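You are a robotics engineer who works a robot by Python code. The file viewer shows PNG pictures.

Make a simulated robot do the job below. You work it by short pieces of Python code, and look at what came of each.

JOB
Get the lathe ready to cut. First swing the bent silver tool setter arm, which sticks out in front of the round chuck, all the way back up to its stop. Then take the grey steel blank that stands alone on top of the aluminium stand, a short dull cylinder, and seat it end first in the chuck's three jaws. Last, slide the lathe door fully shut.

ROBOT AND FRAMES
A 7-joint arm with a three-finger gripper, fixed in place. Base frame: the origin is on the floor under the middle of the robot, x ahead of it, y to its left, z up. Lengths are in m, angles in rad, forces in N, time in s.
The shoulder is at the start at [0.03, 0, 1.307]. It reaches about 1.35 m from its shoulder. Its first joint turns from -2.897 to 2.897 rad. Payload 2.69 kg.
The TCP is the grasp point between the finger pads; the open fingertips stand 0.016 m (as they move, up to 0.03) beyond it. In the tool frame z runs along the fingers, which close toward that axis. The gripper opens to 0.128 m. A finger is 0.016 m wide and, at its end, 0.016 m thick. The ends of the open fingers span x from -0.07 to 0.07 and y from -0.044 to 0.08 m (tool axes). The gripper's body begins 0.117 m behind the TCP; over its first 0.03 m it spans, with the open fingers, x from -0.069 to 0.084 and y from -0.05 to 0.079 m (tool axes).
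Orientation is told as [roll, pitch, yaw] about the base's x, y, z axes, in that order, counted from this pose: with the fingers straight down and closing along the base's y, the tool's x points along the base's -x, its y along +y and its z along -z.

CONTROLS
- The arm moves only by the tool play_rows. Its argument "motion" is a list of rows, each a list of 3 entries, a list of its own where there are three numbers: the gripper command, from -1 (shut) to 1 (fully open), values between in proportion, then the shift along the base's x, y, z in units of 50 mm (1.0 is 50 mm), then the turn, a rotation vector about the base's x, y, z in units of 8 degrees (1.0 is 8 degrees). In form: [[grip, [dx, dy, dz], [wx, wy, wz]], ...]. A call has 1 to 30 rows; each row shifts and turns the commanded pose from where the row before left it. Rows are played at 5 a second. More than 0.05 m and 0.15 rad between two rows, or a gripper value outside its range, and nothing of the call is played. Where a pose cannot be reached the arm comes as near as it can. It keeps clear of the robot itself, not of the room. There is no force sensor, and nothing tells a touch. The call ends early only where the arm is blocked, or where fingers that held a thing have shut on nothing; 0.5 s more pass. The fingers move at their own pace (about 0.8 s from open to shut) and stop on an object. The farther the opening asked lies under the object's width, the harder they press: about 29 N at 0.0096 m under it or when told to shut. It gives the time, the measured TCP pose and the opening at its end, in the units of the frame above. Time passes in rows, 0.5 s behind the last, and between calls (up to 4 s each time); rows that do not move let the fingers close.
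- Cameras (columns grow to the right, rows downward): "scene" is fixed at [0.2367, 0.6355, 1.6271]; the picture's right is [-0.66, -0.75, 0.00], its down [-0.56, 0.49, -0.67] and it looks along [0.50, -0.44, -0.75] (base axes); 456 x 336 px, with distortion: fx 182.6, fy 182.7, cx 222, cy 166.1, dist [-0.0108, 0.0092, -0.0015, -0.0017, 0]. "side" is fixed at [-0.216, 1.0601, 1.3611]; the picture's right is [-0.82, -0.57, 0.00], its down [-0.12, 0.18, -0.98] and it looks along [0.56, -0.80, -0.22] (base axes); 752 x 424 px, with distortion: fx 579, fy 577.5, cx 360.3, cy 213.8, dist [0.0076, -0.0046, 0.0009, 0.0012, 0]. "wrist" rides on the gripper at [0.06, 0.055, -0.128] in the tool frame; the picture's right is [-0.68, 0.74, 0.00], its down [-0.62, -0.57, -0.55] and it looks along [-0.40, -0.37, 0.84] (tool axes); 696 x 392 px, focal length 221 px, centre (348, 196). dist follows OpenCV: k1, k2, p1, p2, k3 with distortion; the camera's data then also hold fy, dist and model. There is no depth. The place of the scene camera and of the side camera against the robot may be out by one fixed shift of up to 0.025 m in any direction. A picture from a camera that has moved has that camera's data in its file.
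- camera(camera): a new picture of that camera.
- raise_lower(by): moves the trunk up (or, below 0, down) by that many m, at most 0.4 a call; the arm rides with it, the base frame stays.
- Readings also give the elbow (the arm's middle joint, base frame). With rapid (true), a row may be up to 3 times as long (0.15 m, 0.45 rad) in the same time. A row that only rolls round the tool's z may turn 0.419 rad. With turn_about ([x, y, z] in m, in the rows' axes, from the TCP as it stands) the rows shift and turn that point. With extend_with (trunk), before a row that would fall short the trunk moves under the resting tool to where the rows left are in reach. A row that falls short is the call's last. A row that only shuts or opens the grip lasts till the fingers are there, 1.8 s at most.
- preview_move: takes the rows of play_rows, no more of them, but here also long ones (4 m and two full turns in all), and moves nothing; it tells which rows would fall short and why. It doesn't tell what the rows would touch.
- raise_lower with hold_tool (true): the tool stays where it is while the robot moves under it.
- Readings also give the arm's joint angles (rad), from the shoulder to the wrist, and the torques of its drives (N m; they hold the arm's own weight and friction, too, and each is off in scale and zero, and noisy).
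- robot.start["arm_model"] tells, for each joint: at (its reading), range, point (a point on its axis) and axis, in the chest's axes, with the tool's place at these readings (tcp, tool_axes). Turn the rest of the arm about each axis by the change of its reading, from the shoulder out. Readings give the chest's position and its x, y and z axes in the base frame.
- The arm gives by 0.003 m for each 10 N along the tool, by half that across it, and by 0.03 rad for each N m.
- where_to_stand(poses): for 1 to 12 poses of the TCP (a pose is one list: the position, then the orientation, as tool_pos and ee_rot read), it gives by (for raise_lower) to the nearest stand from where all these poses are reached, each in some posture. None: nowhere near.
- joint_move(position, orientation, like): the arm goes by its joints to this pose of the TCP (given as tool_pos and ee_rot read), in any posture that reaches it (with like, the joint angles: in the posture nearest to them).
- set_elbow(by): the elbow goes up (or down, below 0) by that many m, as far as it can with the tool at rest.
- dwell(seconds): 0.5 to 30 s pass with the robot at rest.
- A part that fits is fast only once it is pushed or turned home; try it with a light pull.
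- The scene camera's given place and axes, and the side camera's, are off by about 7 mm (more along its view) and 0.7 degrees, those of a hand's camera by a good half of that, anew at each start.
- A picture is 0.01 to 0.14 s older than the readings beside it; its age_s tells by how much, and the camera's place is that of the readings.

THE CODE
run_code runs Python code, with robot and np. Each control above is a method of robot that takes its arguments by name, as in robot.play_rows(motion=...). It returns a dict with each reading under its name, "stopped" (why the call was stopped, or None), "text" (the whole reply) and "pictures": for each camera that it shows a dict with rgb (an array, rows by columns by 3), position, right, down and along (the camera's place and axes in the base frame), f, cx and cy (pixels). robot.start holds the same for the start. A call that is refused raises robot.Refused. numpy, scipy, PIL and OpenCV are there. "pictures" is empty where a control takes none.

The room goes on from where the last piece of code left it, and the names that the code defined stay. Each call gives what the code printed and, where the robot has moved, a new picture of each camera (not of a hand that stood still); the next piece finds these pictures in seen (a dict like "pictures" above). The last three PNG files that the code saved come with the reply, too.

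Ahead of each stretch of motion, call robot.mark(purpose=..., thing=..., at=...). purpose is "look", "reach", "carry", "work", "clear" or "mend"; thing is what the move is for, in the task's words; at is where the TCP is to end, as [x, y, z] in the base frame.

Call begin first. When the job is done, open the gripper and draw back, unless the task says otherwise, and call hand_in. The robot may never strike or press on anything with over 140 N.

Request:
begin()

```text
The code runs in /workdir/runs/start0.
time_s: 0.0
tool_pos: [0.552, 0.144, 1.3336]
ee_rot: [0.002, 0.0, 0.0]
finger_gap: 0.1283
joint angles: [-0.267, -0.019, 0.192, 1.962, 0.0, 1.007, 0.267]
joint torques: [-1.24, -24.36, -20.87, -9.88, 0.18, -0.07, -0.43]
elbow: [0.1123, 0.0229, 1.8469]
trunk travel left (down, up): [-0.254, 0.096]
chest position: [0.0, -0.0002, 1.3074]
chest axes: [[1.0, 0.0002, -0.0001], [-0.0002, 1.0, 0.0], [0.0001, 0.0, 1.0]]
at 0 s; pictures: scene, wrist, side
```

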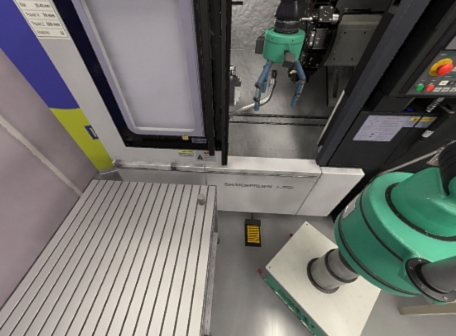

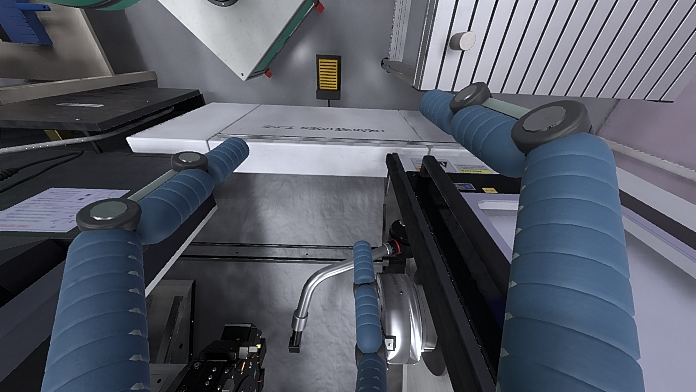

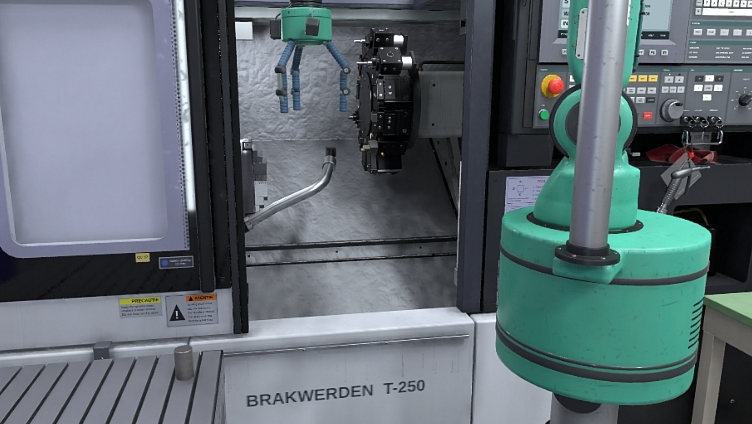

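```python
import json, cv2, os
from PIL import Image
s=robot.start
for k,v in s.items():
    if k!='pictures': print(k, v)
for k,p in s['pictures'].items():
    print(k,{a:(b if a!='rgb' else b.shape) for a,b in p.items()})
def up(p,name,k=2,box=None):
    im=Image.fromarray(p['rgb'])
    if box: im=im.crop(box)
    im=im.resize((int(im.width*k),int(im.height*k)),Image.BICUBIC); im.save(name)
P0=s['pictures']
up(P0['scene'],'a.png',3);up(P0['wrist'],'b.png',2.4);up(P0['side'],'c.png',2.2)
```

```text
stopped None
text time_s: 0.0
tool_pos: [0.552, 0.144, 1.3336]
ee_rot: [0.002, 0.0, 0.0]
finger_gap: 0.1283
joint angles: [-0.267, -0.019, 0.192, 1.962, 0.0, 1.007, 0.267]
joint torques: [-1.24, -24.36, -20.87, -9.88, 0.18, -0.07, -0.43]
elbow: [0.1123, 0.0229, 1.8469]
trunk travel left (down, up): [-0.254, 0.096]
chest position: [0.0, -0.0002, 1.3074]
chest axes: [[1.0, 0.0002, -0.0001], [-0.0002, 1.0, 0.0], [0.0001, 0.0, 1.0]]
time_s 0.0
tool_pos [0.552, 0.144, 1.3336]
ee_rot [0.002, 0.0, 0.0]
finger_gap 0.1283
joint angles [-0.267, -0.019, 0.192, 1.962, 0.0, 1.007, 0.267]
joint torques [-1.24, -24.36, -20.87, -9.88, 0.18, -0.07, -0.43]
elbow [0.1123, 0.0229, 1.8469]
trunk travel left (down, up) [-0.254, 0.096]
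chest position [0.0, -0.0002, 1.3074]
chest axes [[1.0, 0.0002, -0.0001], [-0.0002, 1.0, 0.0], [0.0001, 0.0, 1.0]]
arm_model {'at': [-0.26756, -0.01902, 0.19181, 1.96088, 0.0, 1.00793, 0.26738], 'range': [[-2.86234, 2.86234], [-1.46608, 2.05949], [-0.45379, 1.65806], [0.03491, 2.56563], [-2.86234, 2.86234], [-2.00713, 2.00713], [-3.00197, 3.00197]], 'point': [[0.0299, 0.0, -0.1777], [0.0299, -0.0001, 0.0003], [0.0248, -0.0014, 0.2758], [0.1132, 0.0228, 0.5396], [0.2692, 0.0655, 0.4908], [0.5514, 0.1429, 0.3062], [0.5514, 0.1429, 0.2362]], 'axis': [[0.0001, 0.0, -1.0], [-0.2644, 0.9644, 0.0], [-0.2644, 0.9644, 0.0], [-0.2644, 0.9644, 0.0], [0.8157, 0.2236, -0.5335], [-0.2644, 0.9644, 0.0], [0.0001, 0.0, -1.0]], 'slides': [False, False, False, False, False, False, False], 'tcp': [0.5515, 0.1429, 0.0262], 'tool_axes': [[-1.0, -0.0003, -0.0001], [-0.0003, 1.0, 0.0], [0.0001, 0.0, -1.0]]}
scene {'position': array([0.2367, 0.6355, 1.6271]), 'right': array([-0.6572, -0.7537,  0.    ]), 'down': array([-0.5624,  0.4904, -0.6658]), 'along': array([ 0.5018, -0.4376, -0.7462]), 'f': 182.6, 'cx': 222.0, 'cy': 166.1, 'fy': 182.7, 'dist': array([-0.0108,  0.0092, -0.0015, -0.0017,  0.    ]), 'model': 'radial', 'age_s': 0.031, 'rgb': (336, 456, 3)}
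wrist {'position': array([0.4911, 0.1977, 1.4603]), 'right': array([ 0.6759,  0.737 , -0.001 ]), 'down': array([ 0.6167, -0.565 ,  0.5481]), 'along': array([ 0.4034, -0.3711, -0.8364]), 'f': 220.6, 'cx': 348.0, 'cy': 196.0, 'age_s': 0.049, 'rgb': (392, 696, 3)}
side {'position': array([-0.216 ,  1.0601,  1.3611]), 'right': array([-0.8207, -0.5713,  0.    ]), 'down': array([-0.1248,  0.1793, -0.9758]), 'along': array([ 0.5575, -0.8009, -0.2185]), 'f': 579.0, 'cx': 360.3, 'cy': 213.8, 'fy': 577.5, 'dist': array([ 0.0076, -0.0046,  0.0009,  0.0012,  0.    ]), 'model': 'radial', 'age_s': 0.031, 'rgb': (424, 752, 3)}
at 0 s; pictures: a.png, b.png, c.png
```

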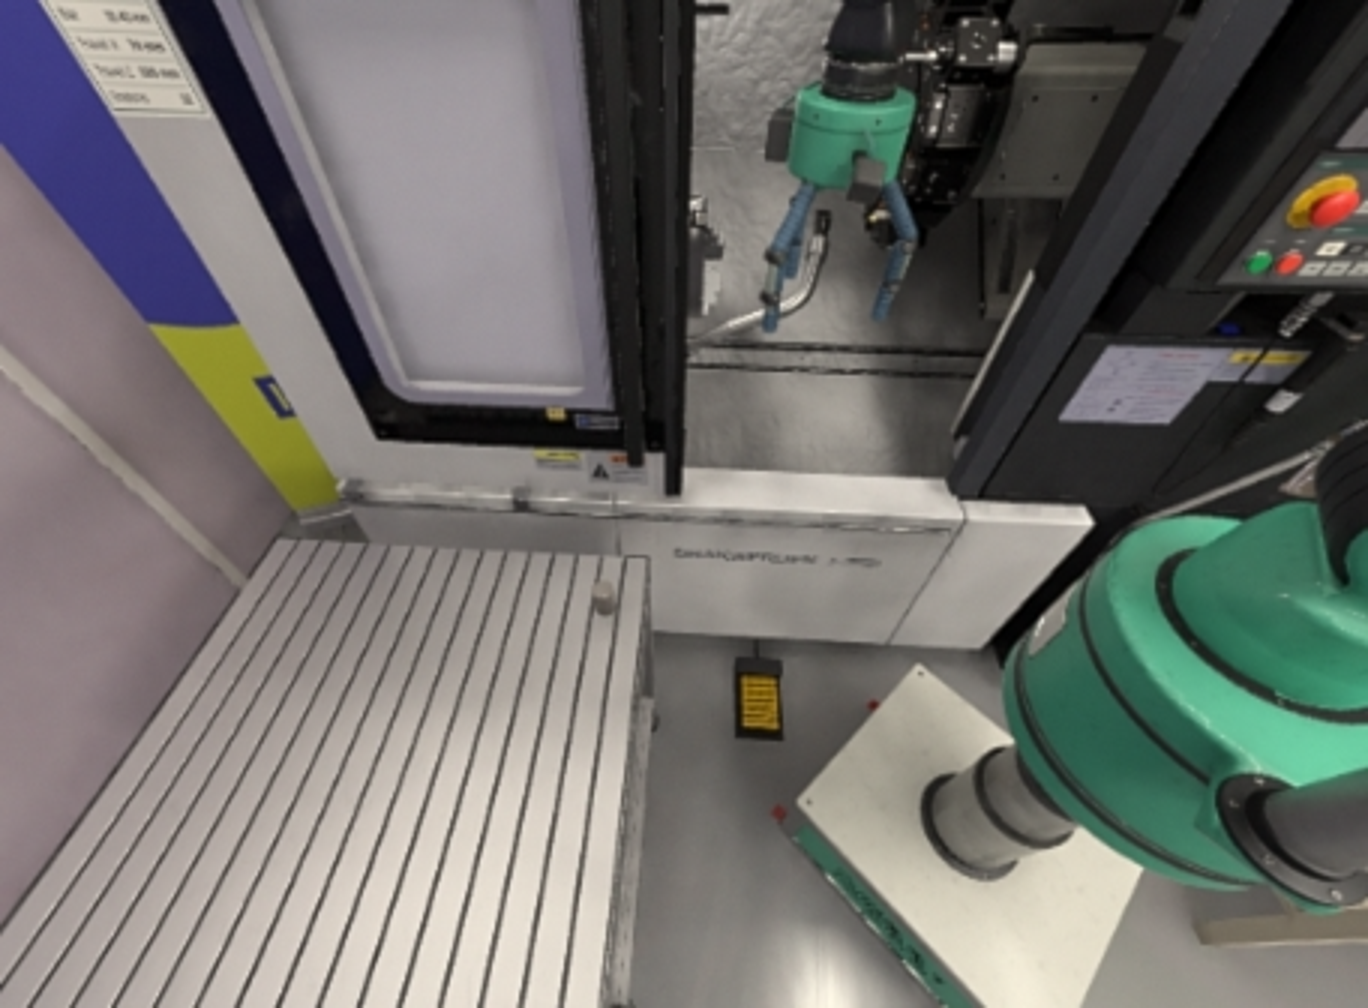

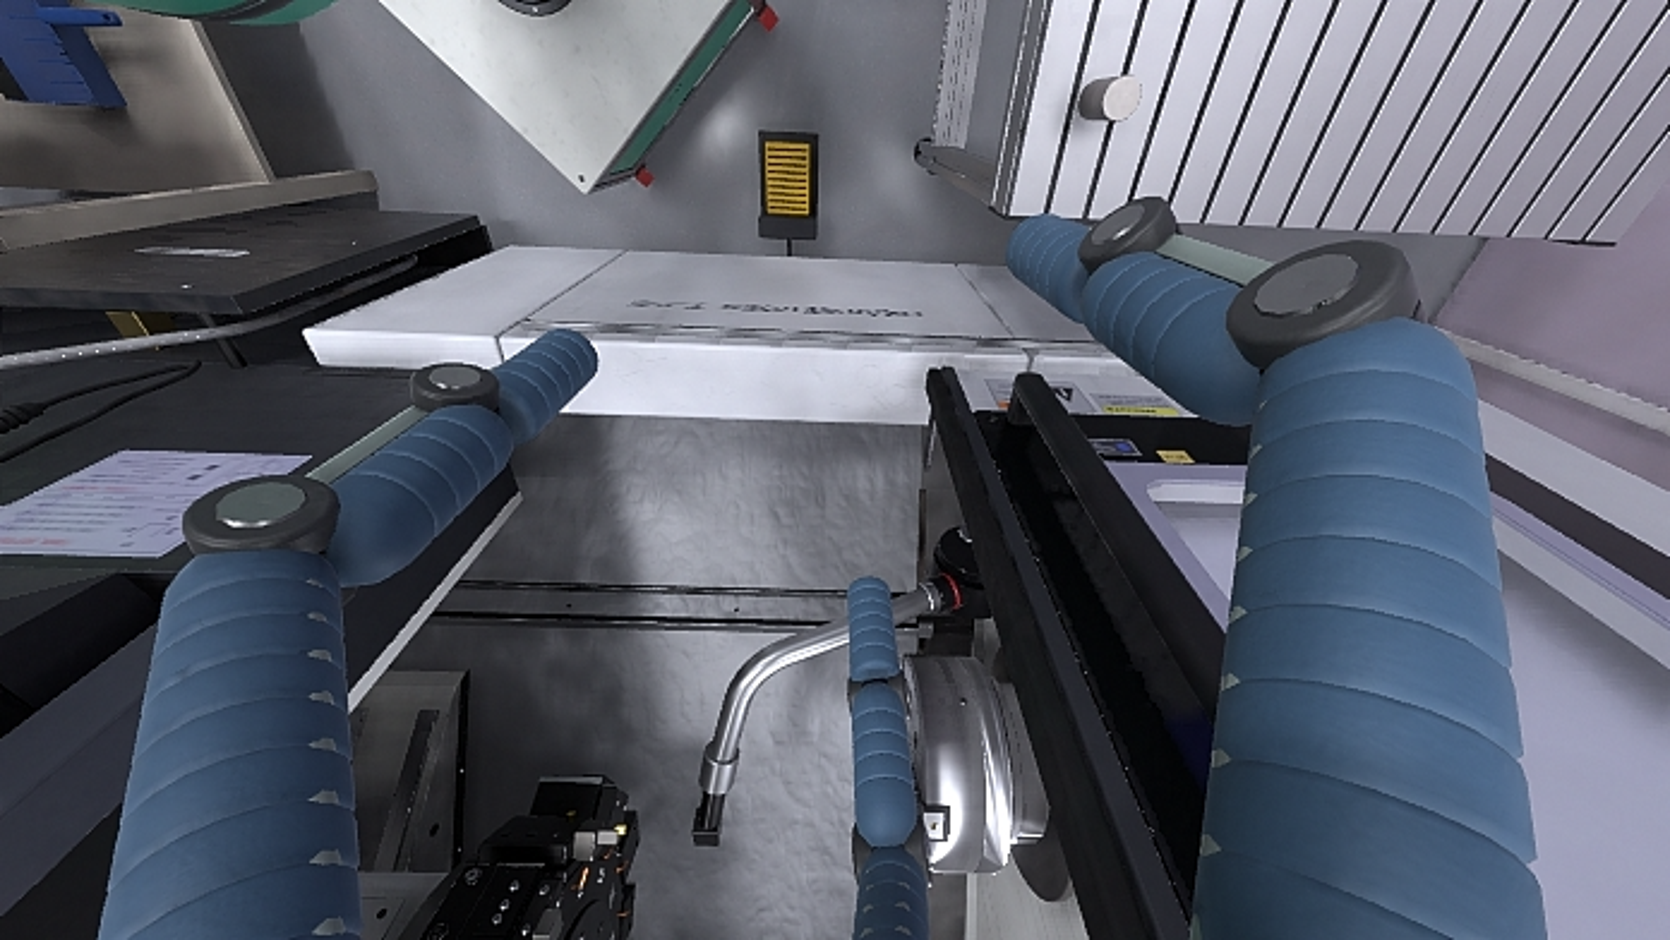

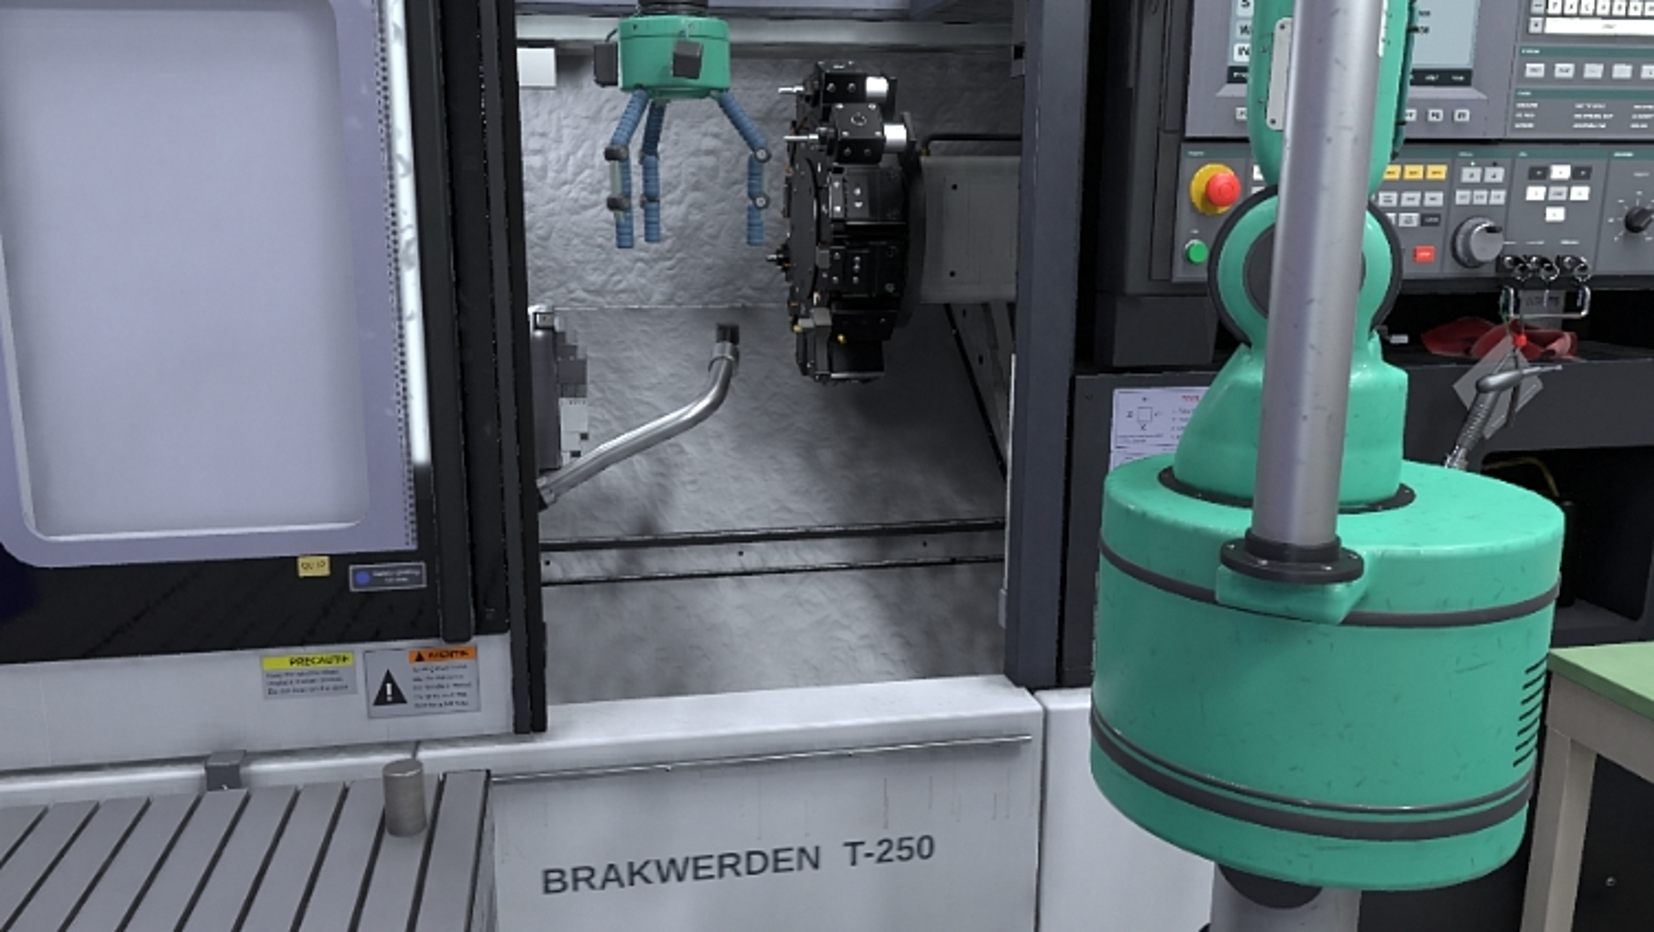

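```python
from PIL import ImageDraw
from scipy.spatial.transform import Rotation as Rot
np.set_printoptions(precision=4,suppress=True,linewidth=160)
def crop(p,name,box,k=6,grid=10,gamma=1.0,pts=None):
    a=p['rgb'].astype(float)/255
    a=(a**gamma*255).astype(np.uint8)
    im=Image.fromarray(a).crop(box)
    im=im.resize((int(im.width*k),int(im.height*k)),Image.BICUBIC)
    d=ImageDraw.Draw(im)
    if grid:
        for x in range((box[0]//grid+1)*grid,box[2],grid):
            X=(x-box[0]+.5)*k; d.line([X,0,X,8],fill=(255,255,0)); d.text((X-8,9),str(x),fill=(255,255,0))
            for y in range((box[1]//grid+1)*grid,box[3],grid):
                Y=(y-box[1]+.5)*k; d.ellipse([X-1,Y-1,X+1,Y+1],fill=(255,255,0))
        for y in range((box[1]//grid+1)*grid,box[3],grid):
            Y=(y-box[1]+.5)*k; d.line([0,Y,8,Y],fill=(255,255,0)); d.text((10,Y-5),str(y),fill=(255,255,0))
    if pts is not None:
        for q in pts:
            X=(q[0]-box[0]+.5)*k;Y=(q[1]-box[1]+.5)*k
            d.ellipse([X-2,Y-2,X+2,Y+2],fill=(255,0,0))
    im.save(name)
def K(p): return np.array([[p['f'],0,p['cx']],[0,p.get('fy',p['f']),p['cy']],[0,0,1.]])
def Rm(p): return np.array([p['right'],p['down'],p['along']])
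def ray(p,uv):
    n=cv2.undistortPoints(np.array([[uv]],float),K(p),np.array(p.get('dist',np.zeros(5)),float))[0,0]
    d=Rm(p).T@np.array([n[0],n[1],1]); return np.array(p['position']),d/np.linalg.norm(d)
def proj(p,X):
    X=np.atleast_2d(X); c=(X-np.array(p['position']))@Rm(p).T
    return cv2.projectPoints(c,np.zeros(3),np.zeros(3),K(p),np.array(p.get('dist',np.zeros(5)),float))[0][:,0]
def tri(*obs):
    A=np.zeros((3,3));b=np.zeros(3)
    for p,uv in obs:
        o,d=ray(p,uv);M=np.eye(3)-np.outer(d,d);A+=M;b+=M@o
    X=np.linalg.solve(A,b)
    return X,[np.round(proj(p,X)[0]-uv,1) for p,uv in obs]
def onz(p,uv,z):
    o,d=ray(p,uv);return o+d*(z-o[2])/d[2]
crop(P0['side'],'a.png',(220,110,380,260),7,gamma=.7)
crop(P0['wrist'],'b.png',(270,200,470,392),6,gamma=.6)
crop(P0['scene'],'c.png',(210,40,320,130),10,gamma=.7)
```

```text
at 0 s; pictures: a.png, b.png, c.png
```

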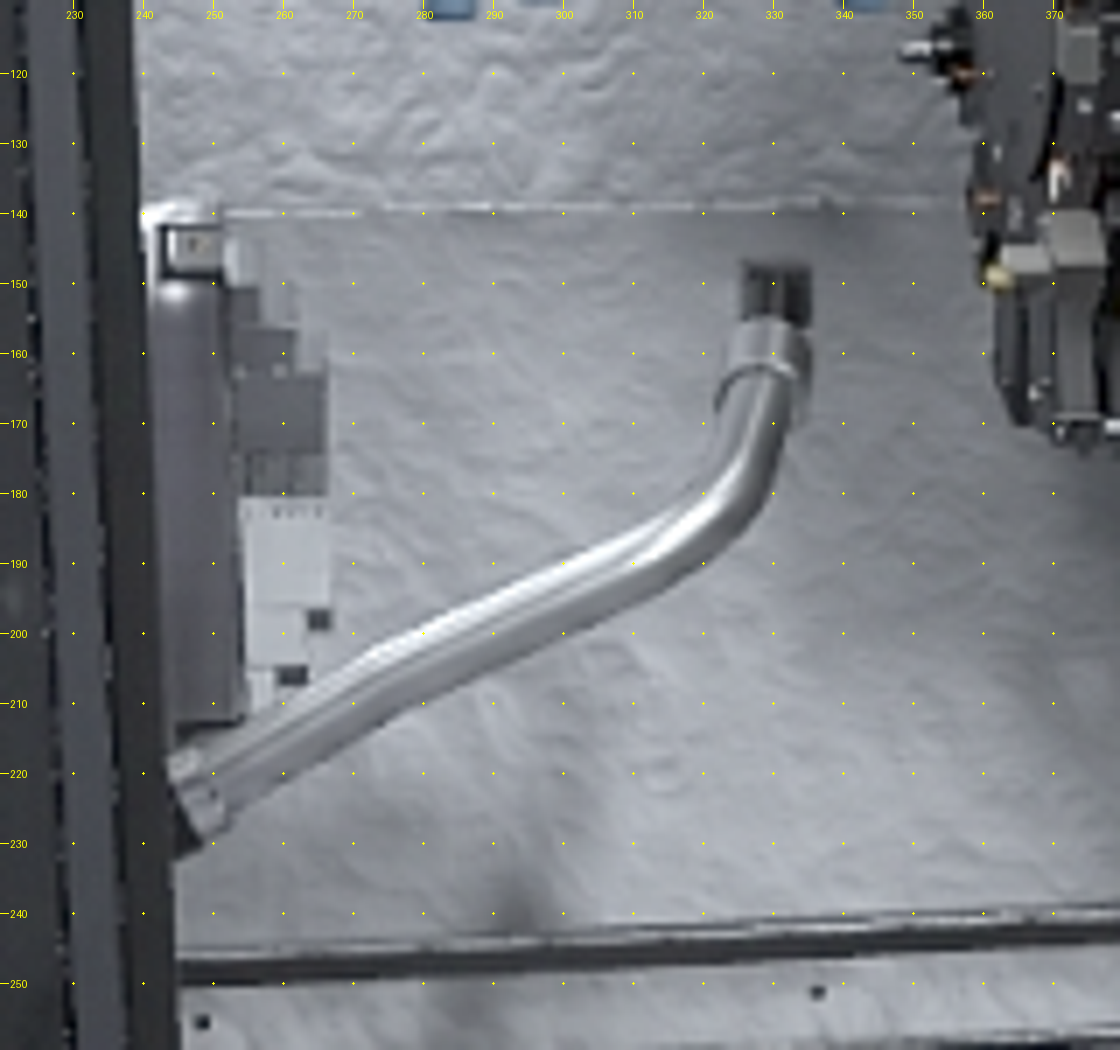

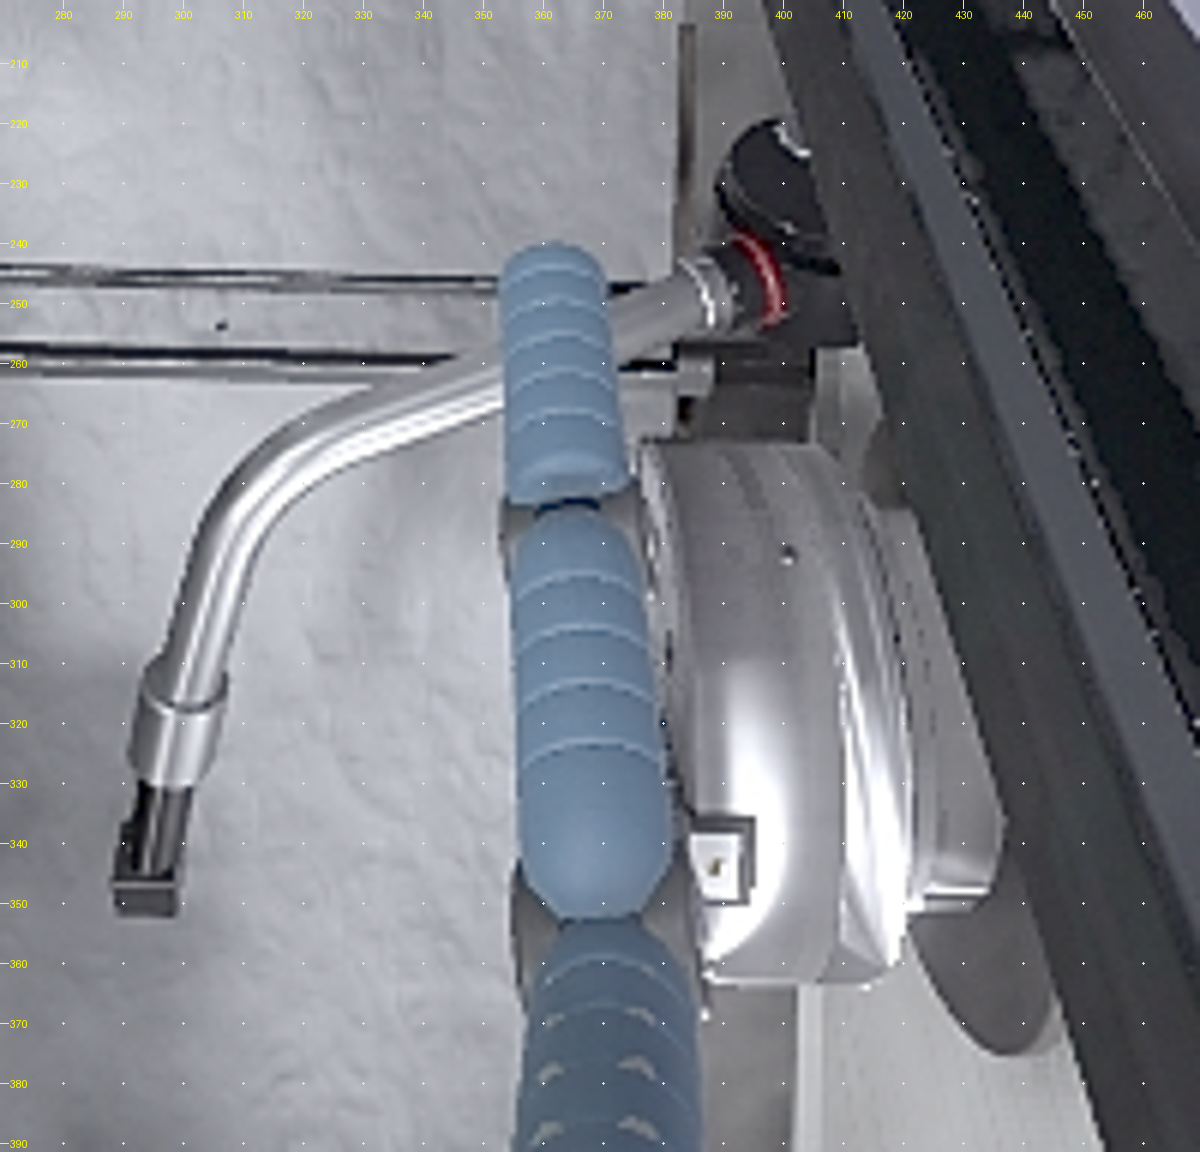

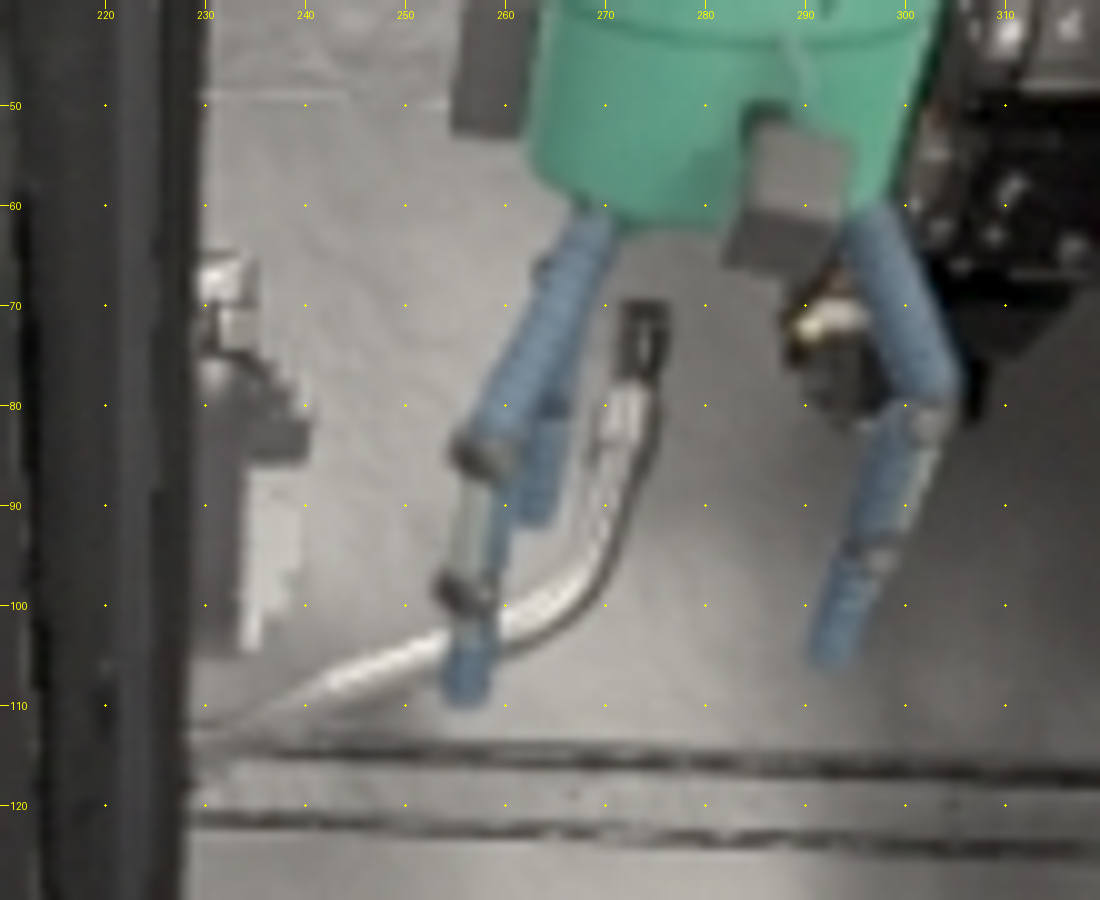

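```python
S,W,C=P0['side'],P0['wrist'],P0['scene']
print('tip',tri((S,(330.5,147.5)),(W,(294,349)),(C,(274,70.5))))
print('collar',tri((S,(328.5,166)),(W,(301,313)),(C,(272,85))))
print('root',tri((S,(248,223)),(W,(386,248))))
print('nipple',tri((S,(247,144.3)),(W,(388.7,344))))
print('blank top',tri((S,(183.5,349)),(W,(468,41)),(C,(201,196))))
crop(S,'a.png',(150,260,330,424),6,gamma=.8)
crop(W,'b.png',(370,0,560,190),6,gamma=.8)
crop(C,'c.png',(160,120,290,260),8,gamma=.8)
```

```text
tip (array([ 0.9395, -0.4281,  1.1606]), [array([-0.4,  0.2]), array([1.5, 1.8]), array([1. , 0.7])])
collar (array([ 0.8687, -0.3277,  1.1186]), [array([-0.1, -0.3]), array([1.1, 2.3]), array([0.5, 1.2])])
root (array([ 0.9442, -0.0576,  0.9803]), [array([0.6, 0.2]), array([0.5, 0.2])])
nipple (array([ 1.0416, -0.1601,  1.1872]), [array([0.4, 0.2]), array([0.4, 0.3])])
blank top (array([0.6601, 0.4018, 0.865 ]), [array([ 0.1, -3.1]), array([-0.7,  3.2]), array([-0.1,  2.1])])
at 0 s; pictures: a.png, b.png, c.png
```

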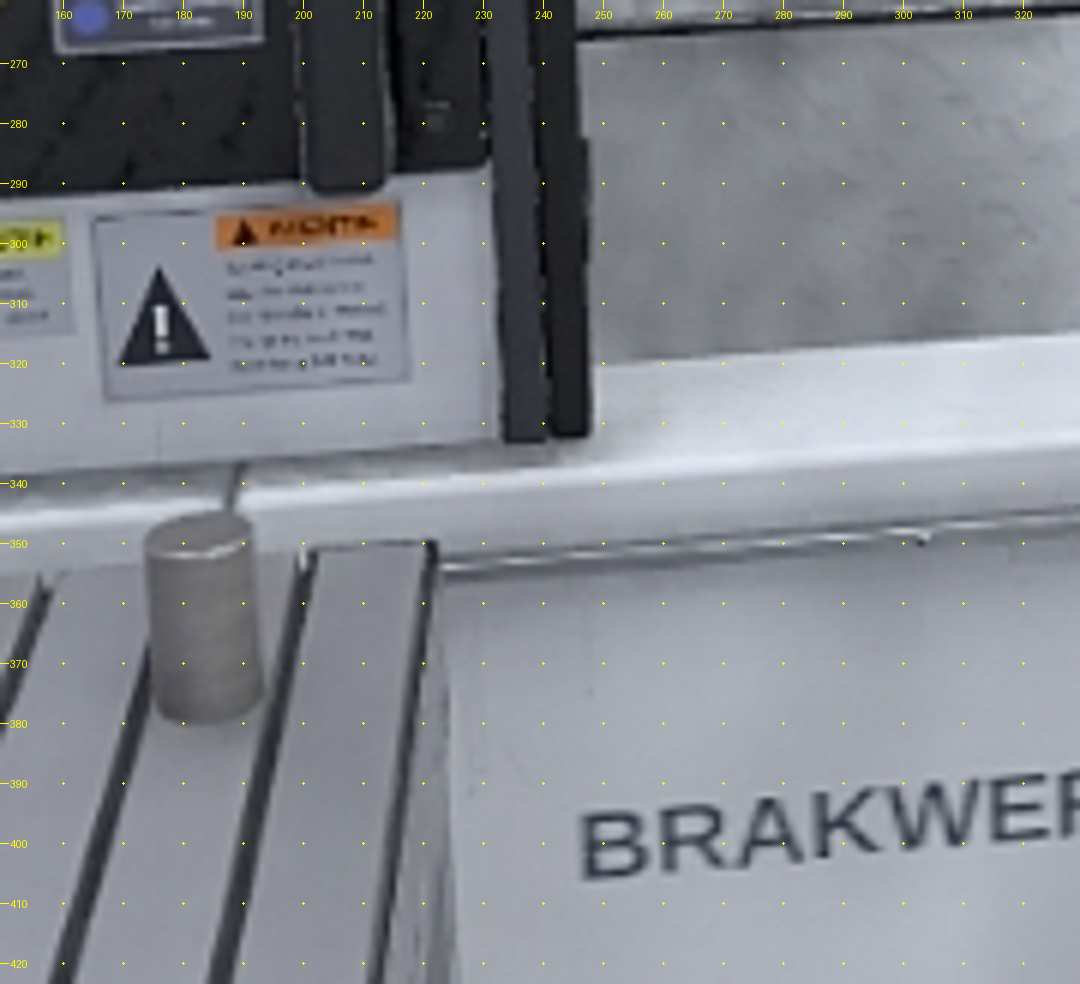

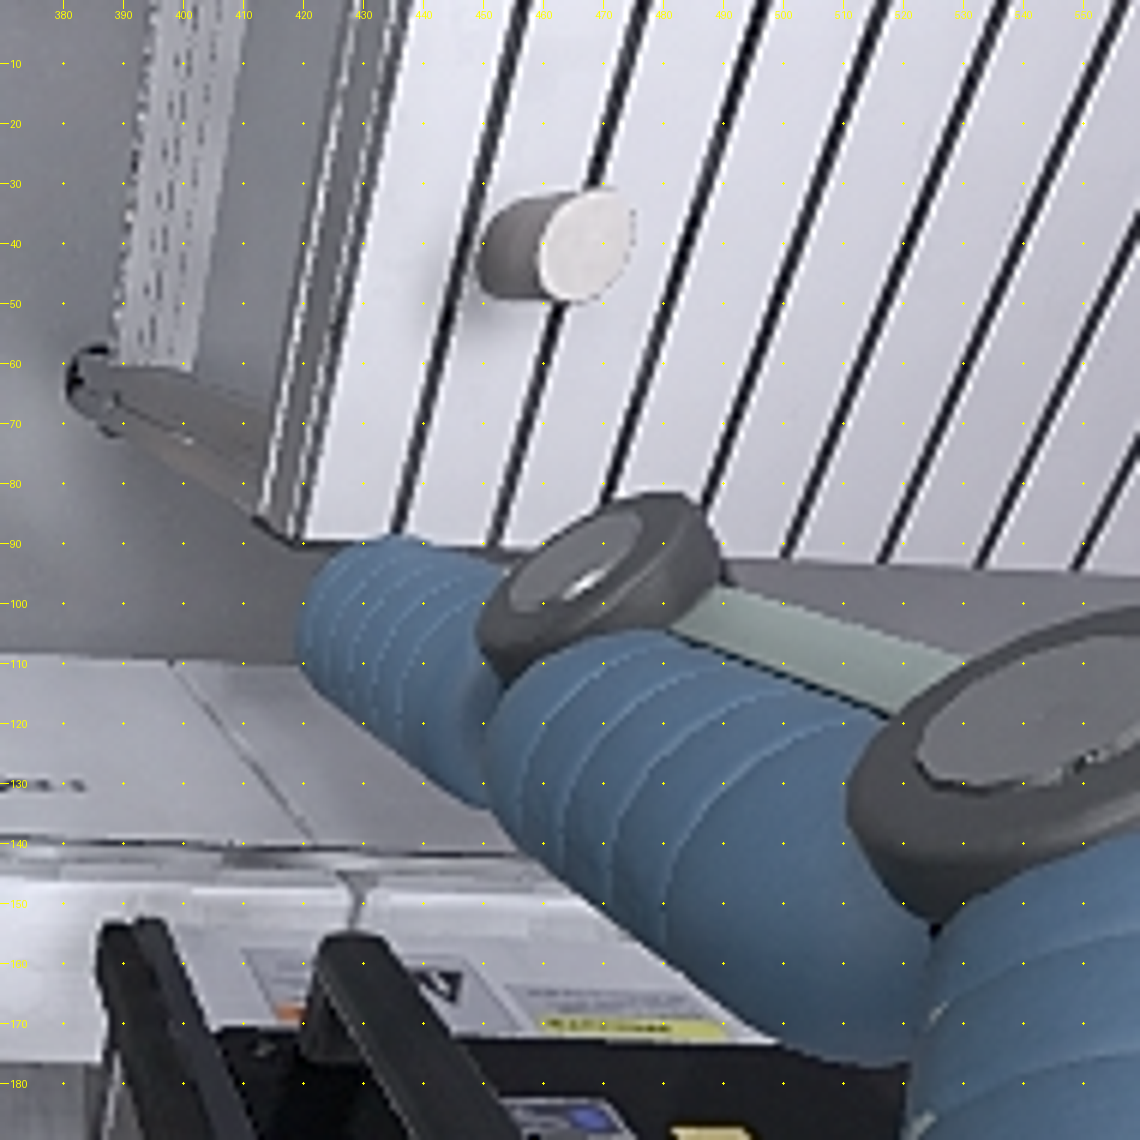

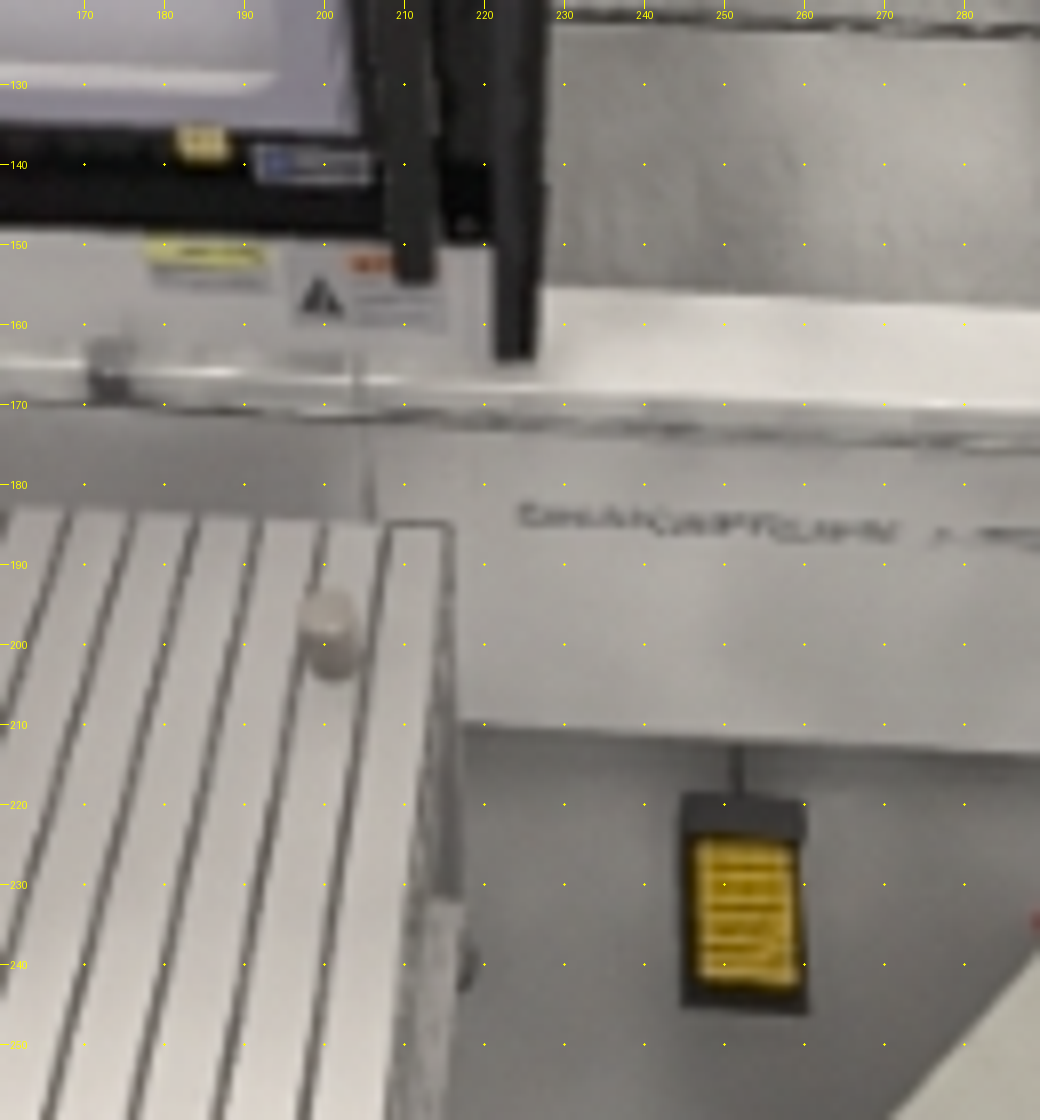

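```python
crop(W,'a.png',(110,0,350,200),5,gamma=.8)
crop(C,'b.png',(280,100,400,290),6,gamma=.8)
crop(S,'c.png',(260,0,380,130),8,gamma=.8)
```

```text
at 0 s; pictures: a.png, b.png, c.png
```

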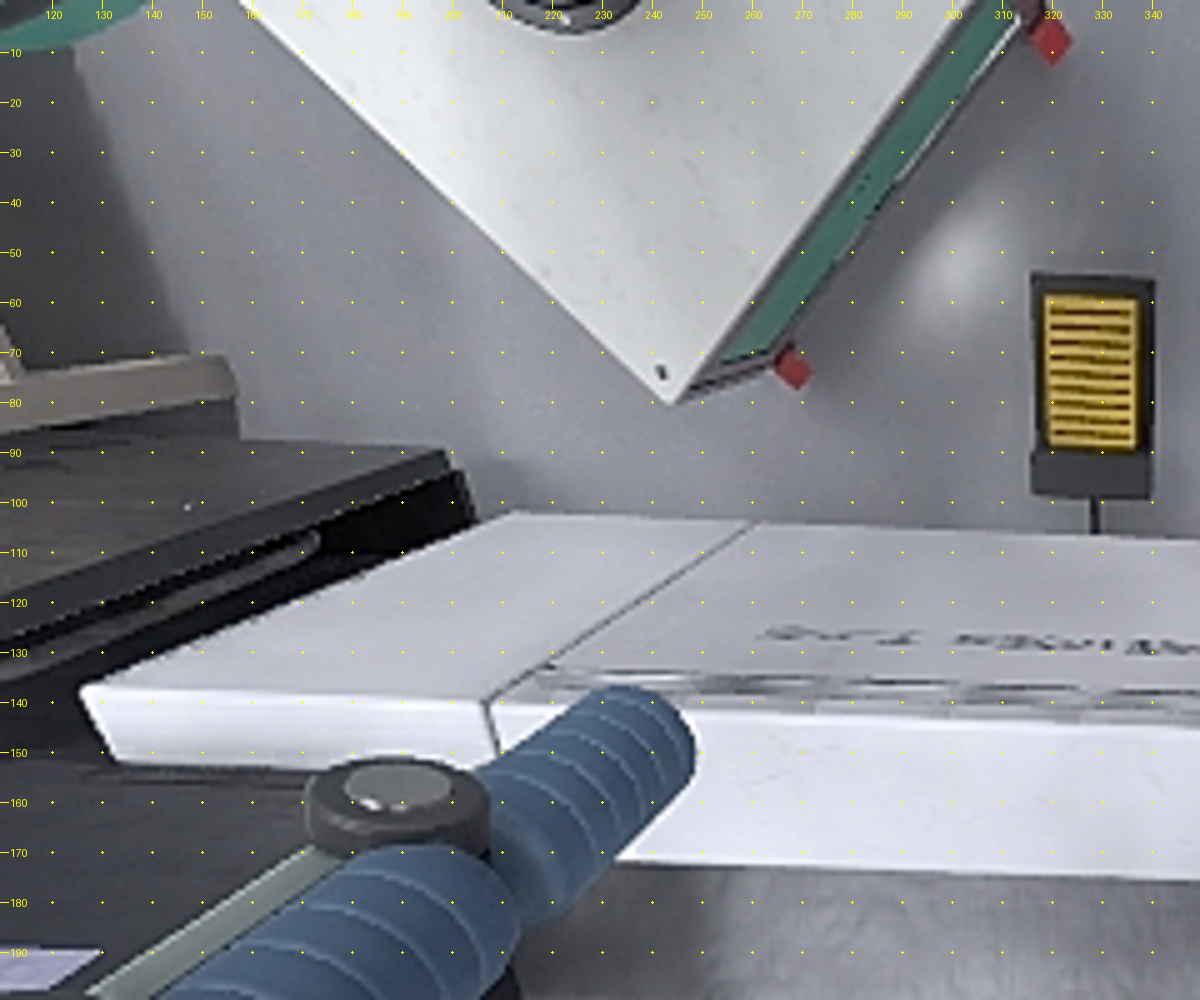

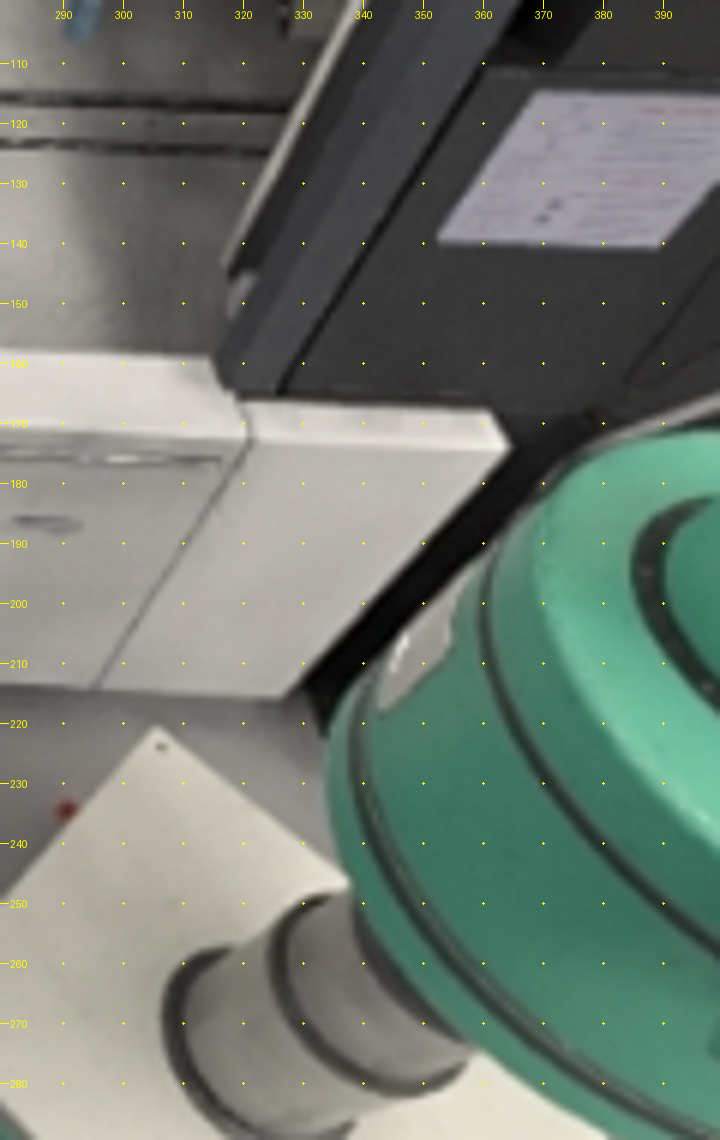

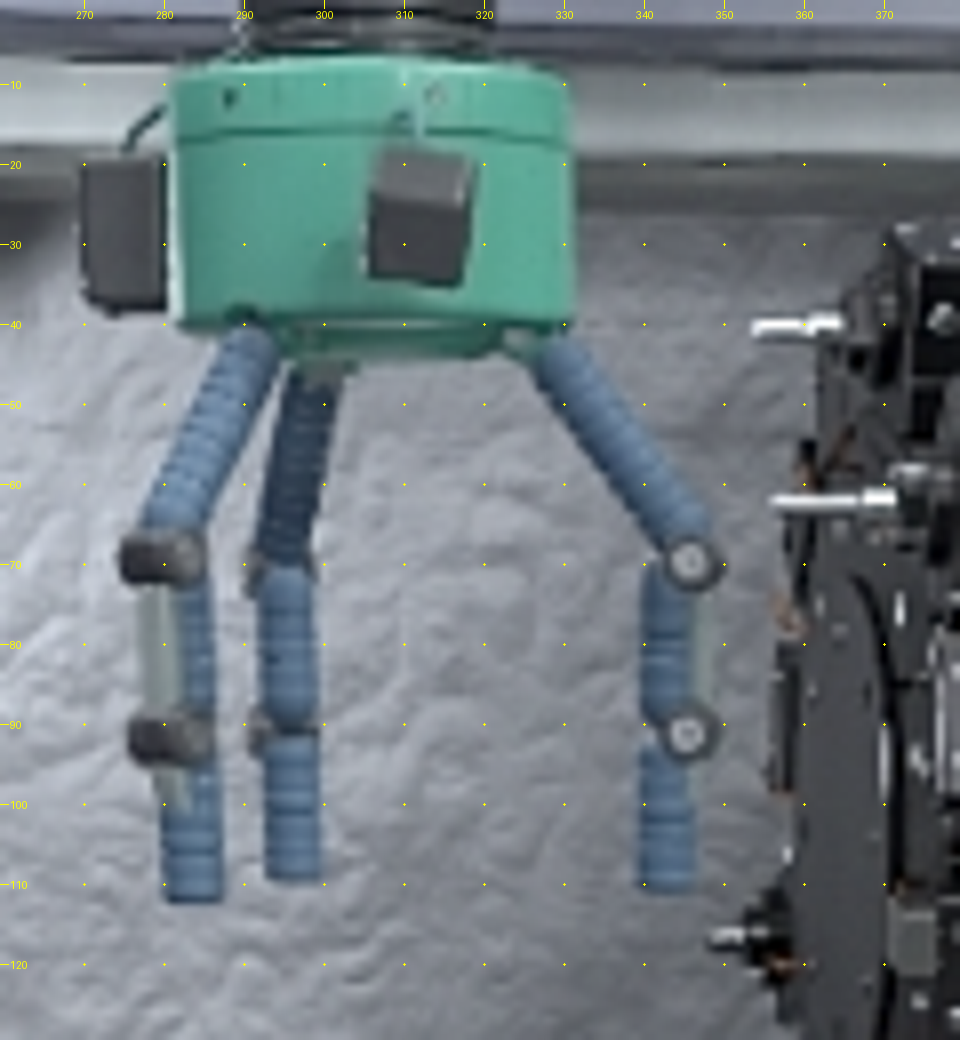

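```python
crop(W,'a.png',(400,140,560,260),7,gamma=.7)
crop(S,'b.png',(110,230,260,340),8,gamma=.7)
crop(S,'c.png',(400,160,560,350),6,gamma=.7)
```

```text
at 0 s; pictures: a.png, b.png, c.png
```

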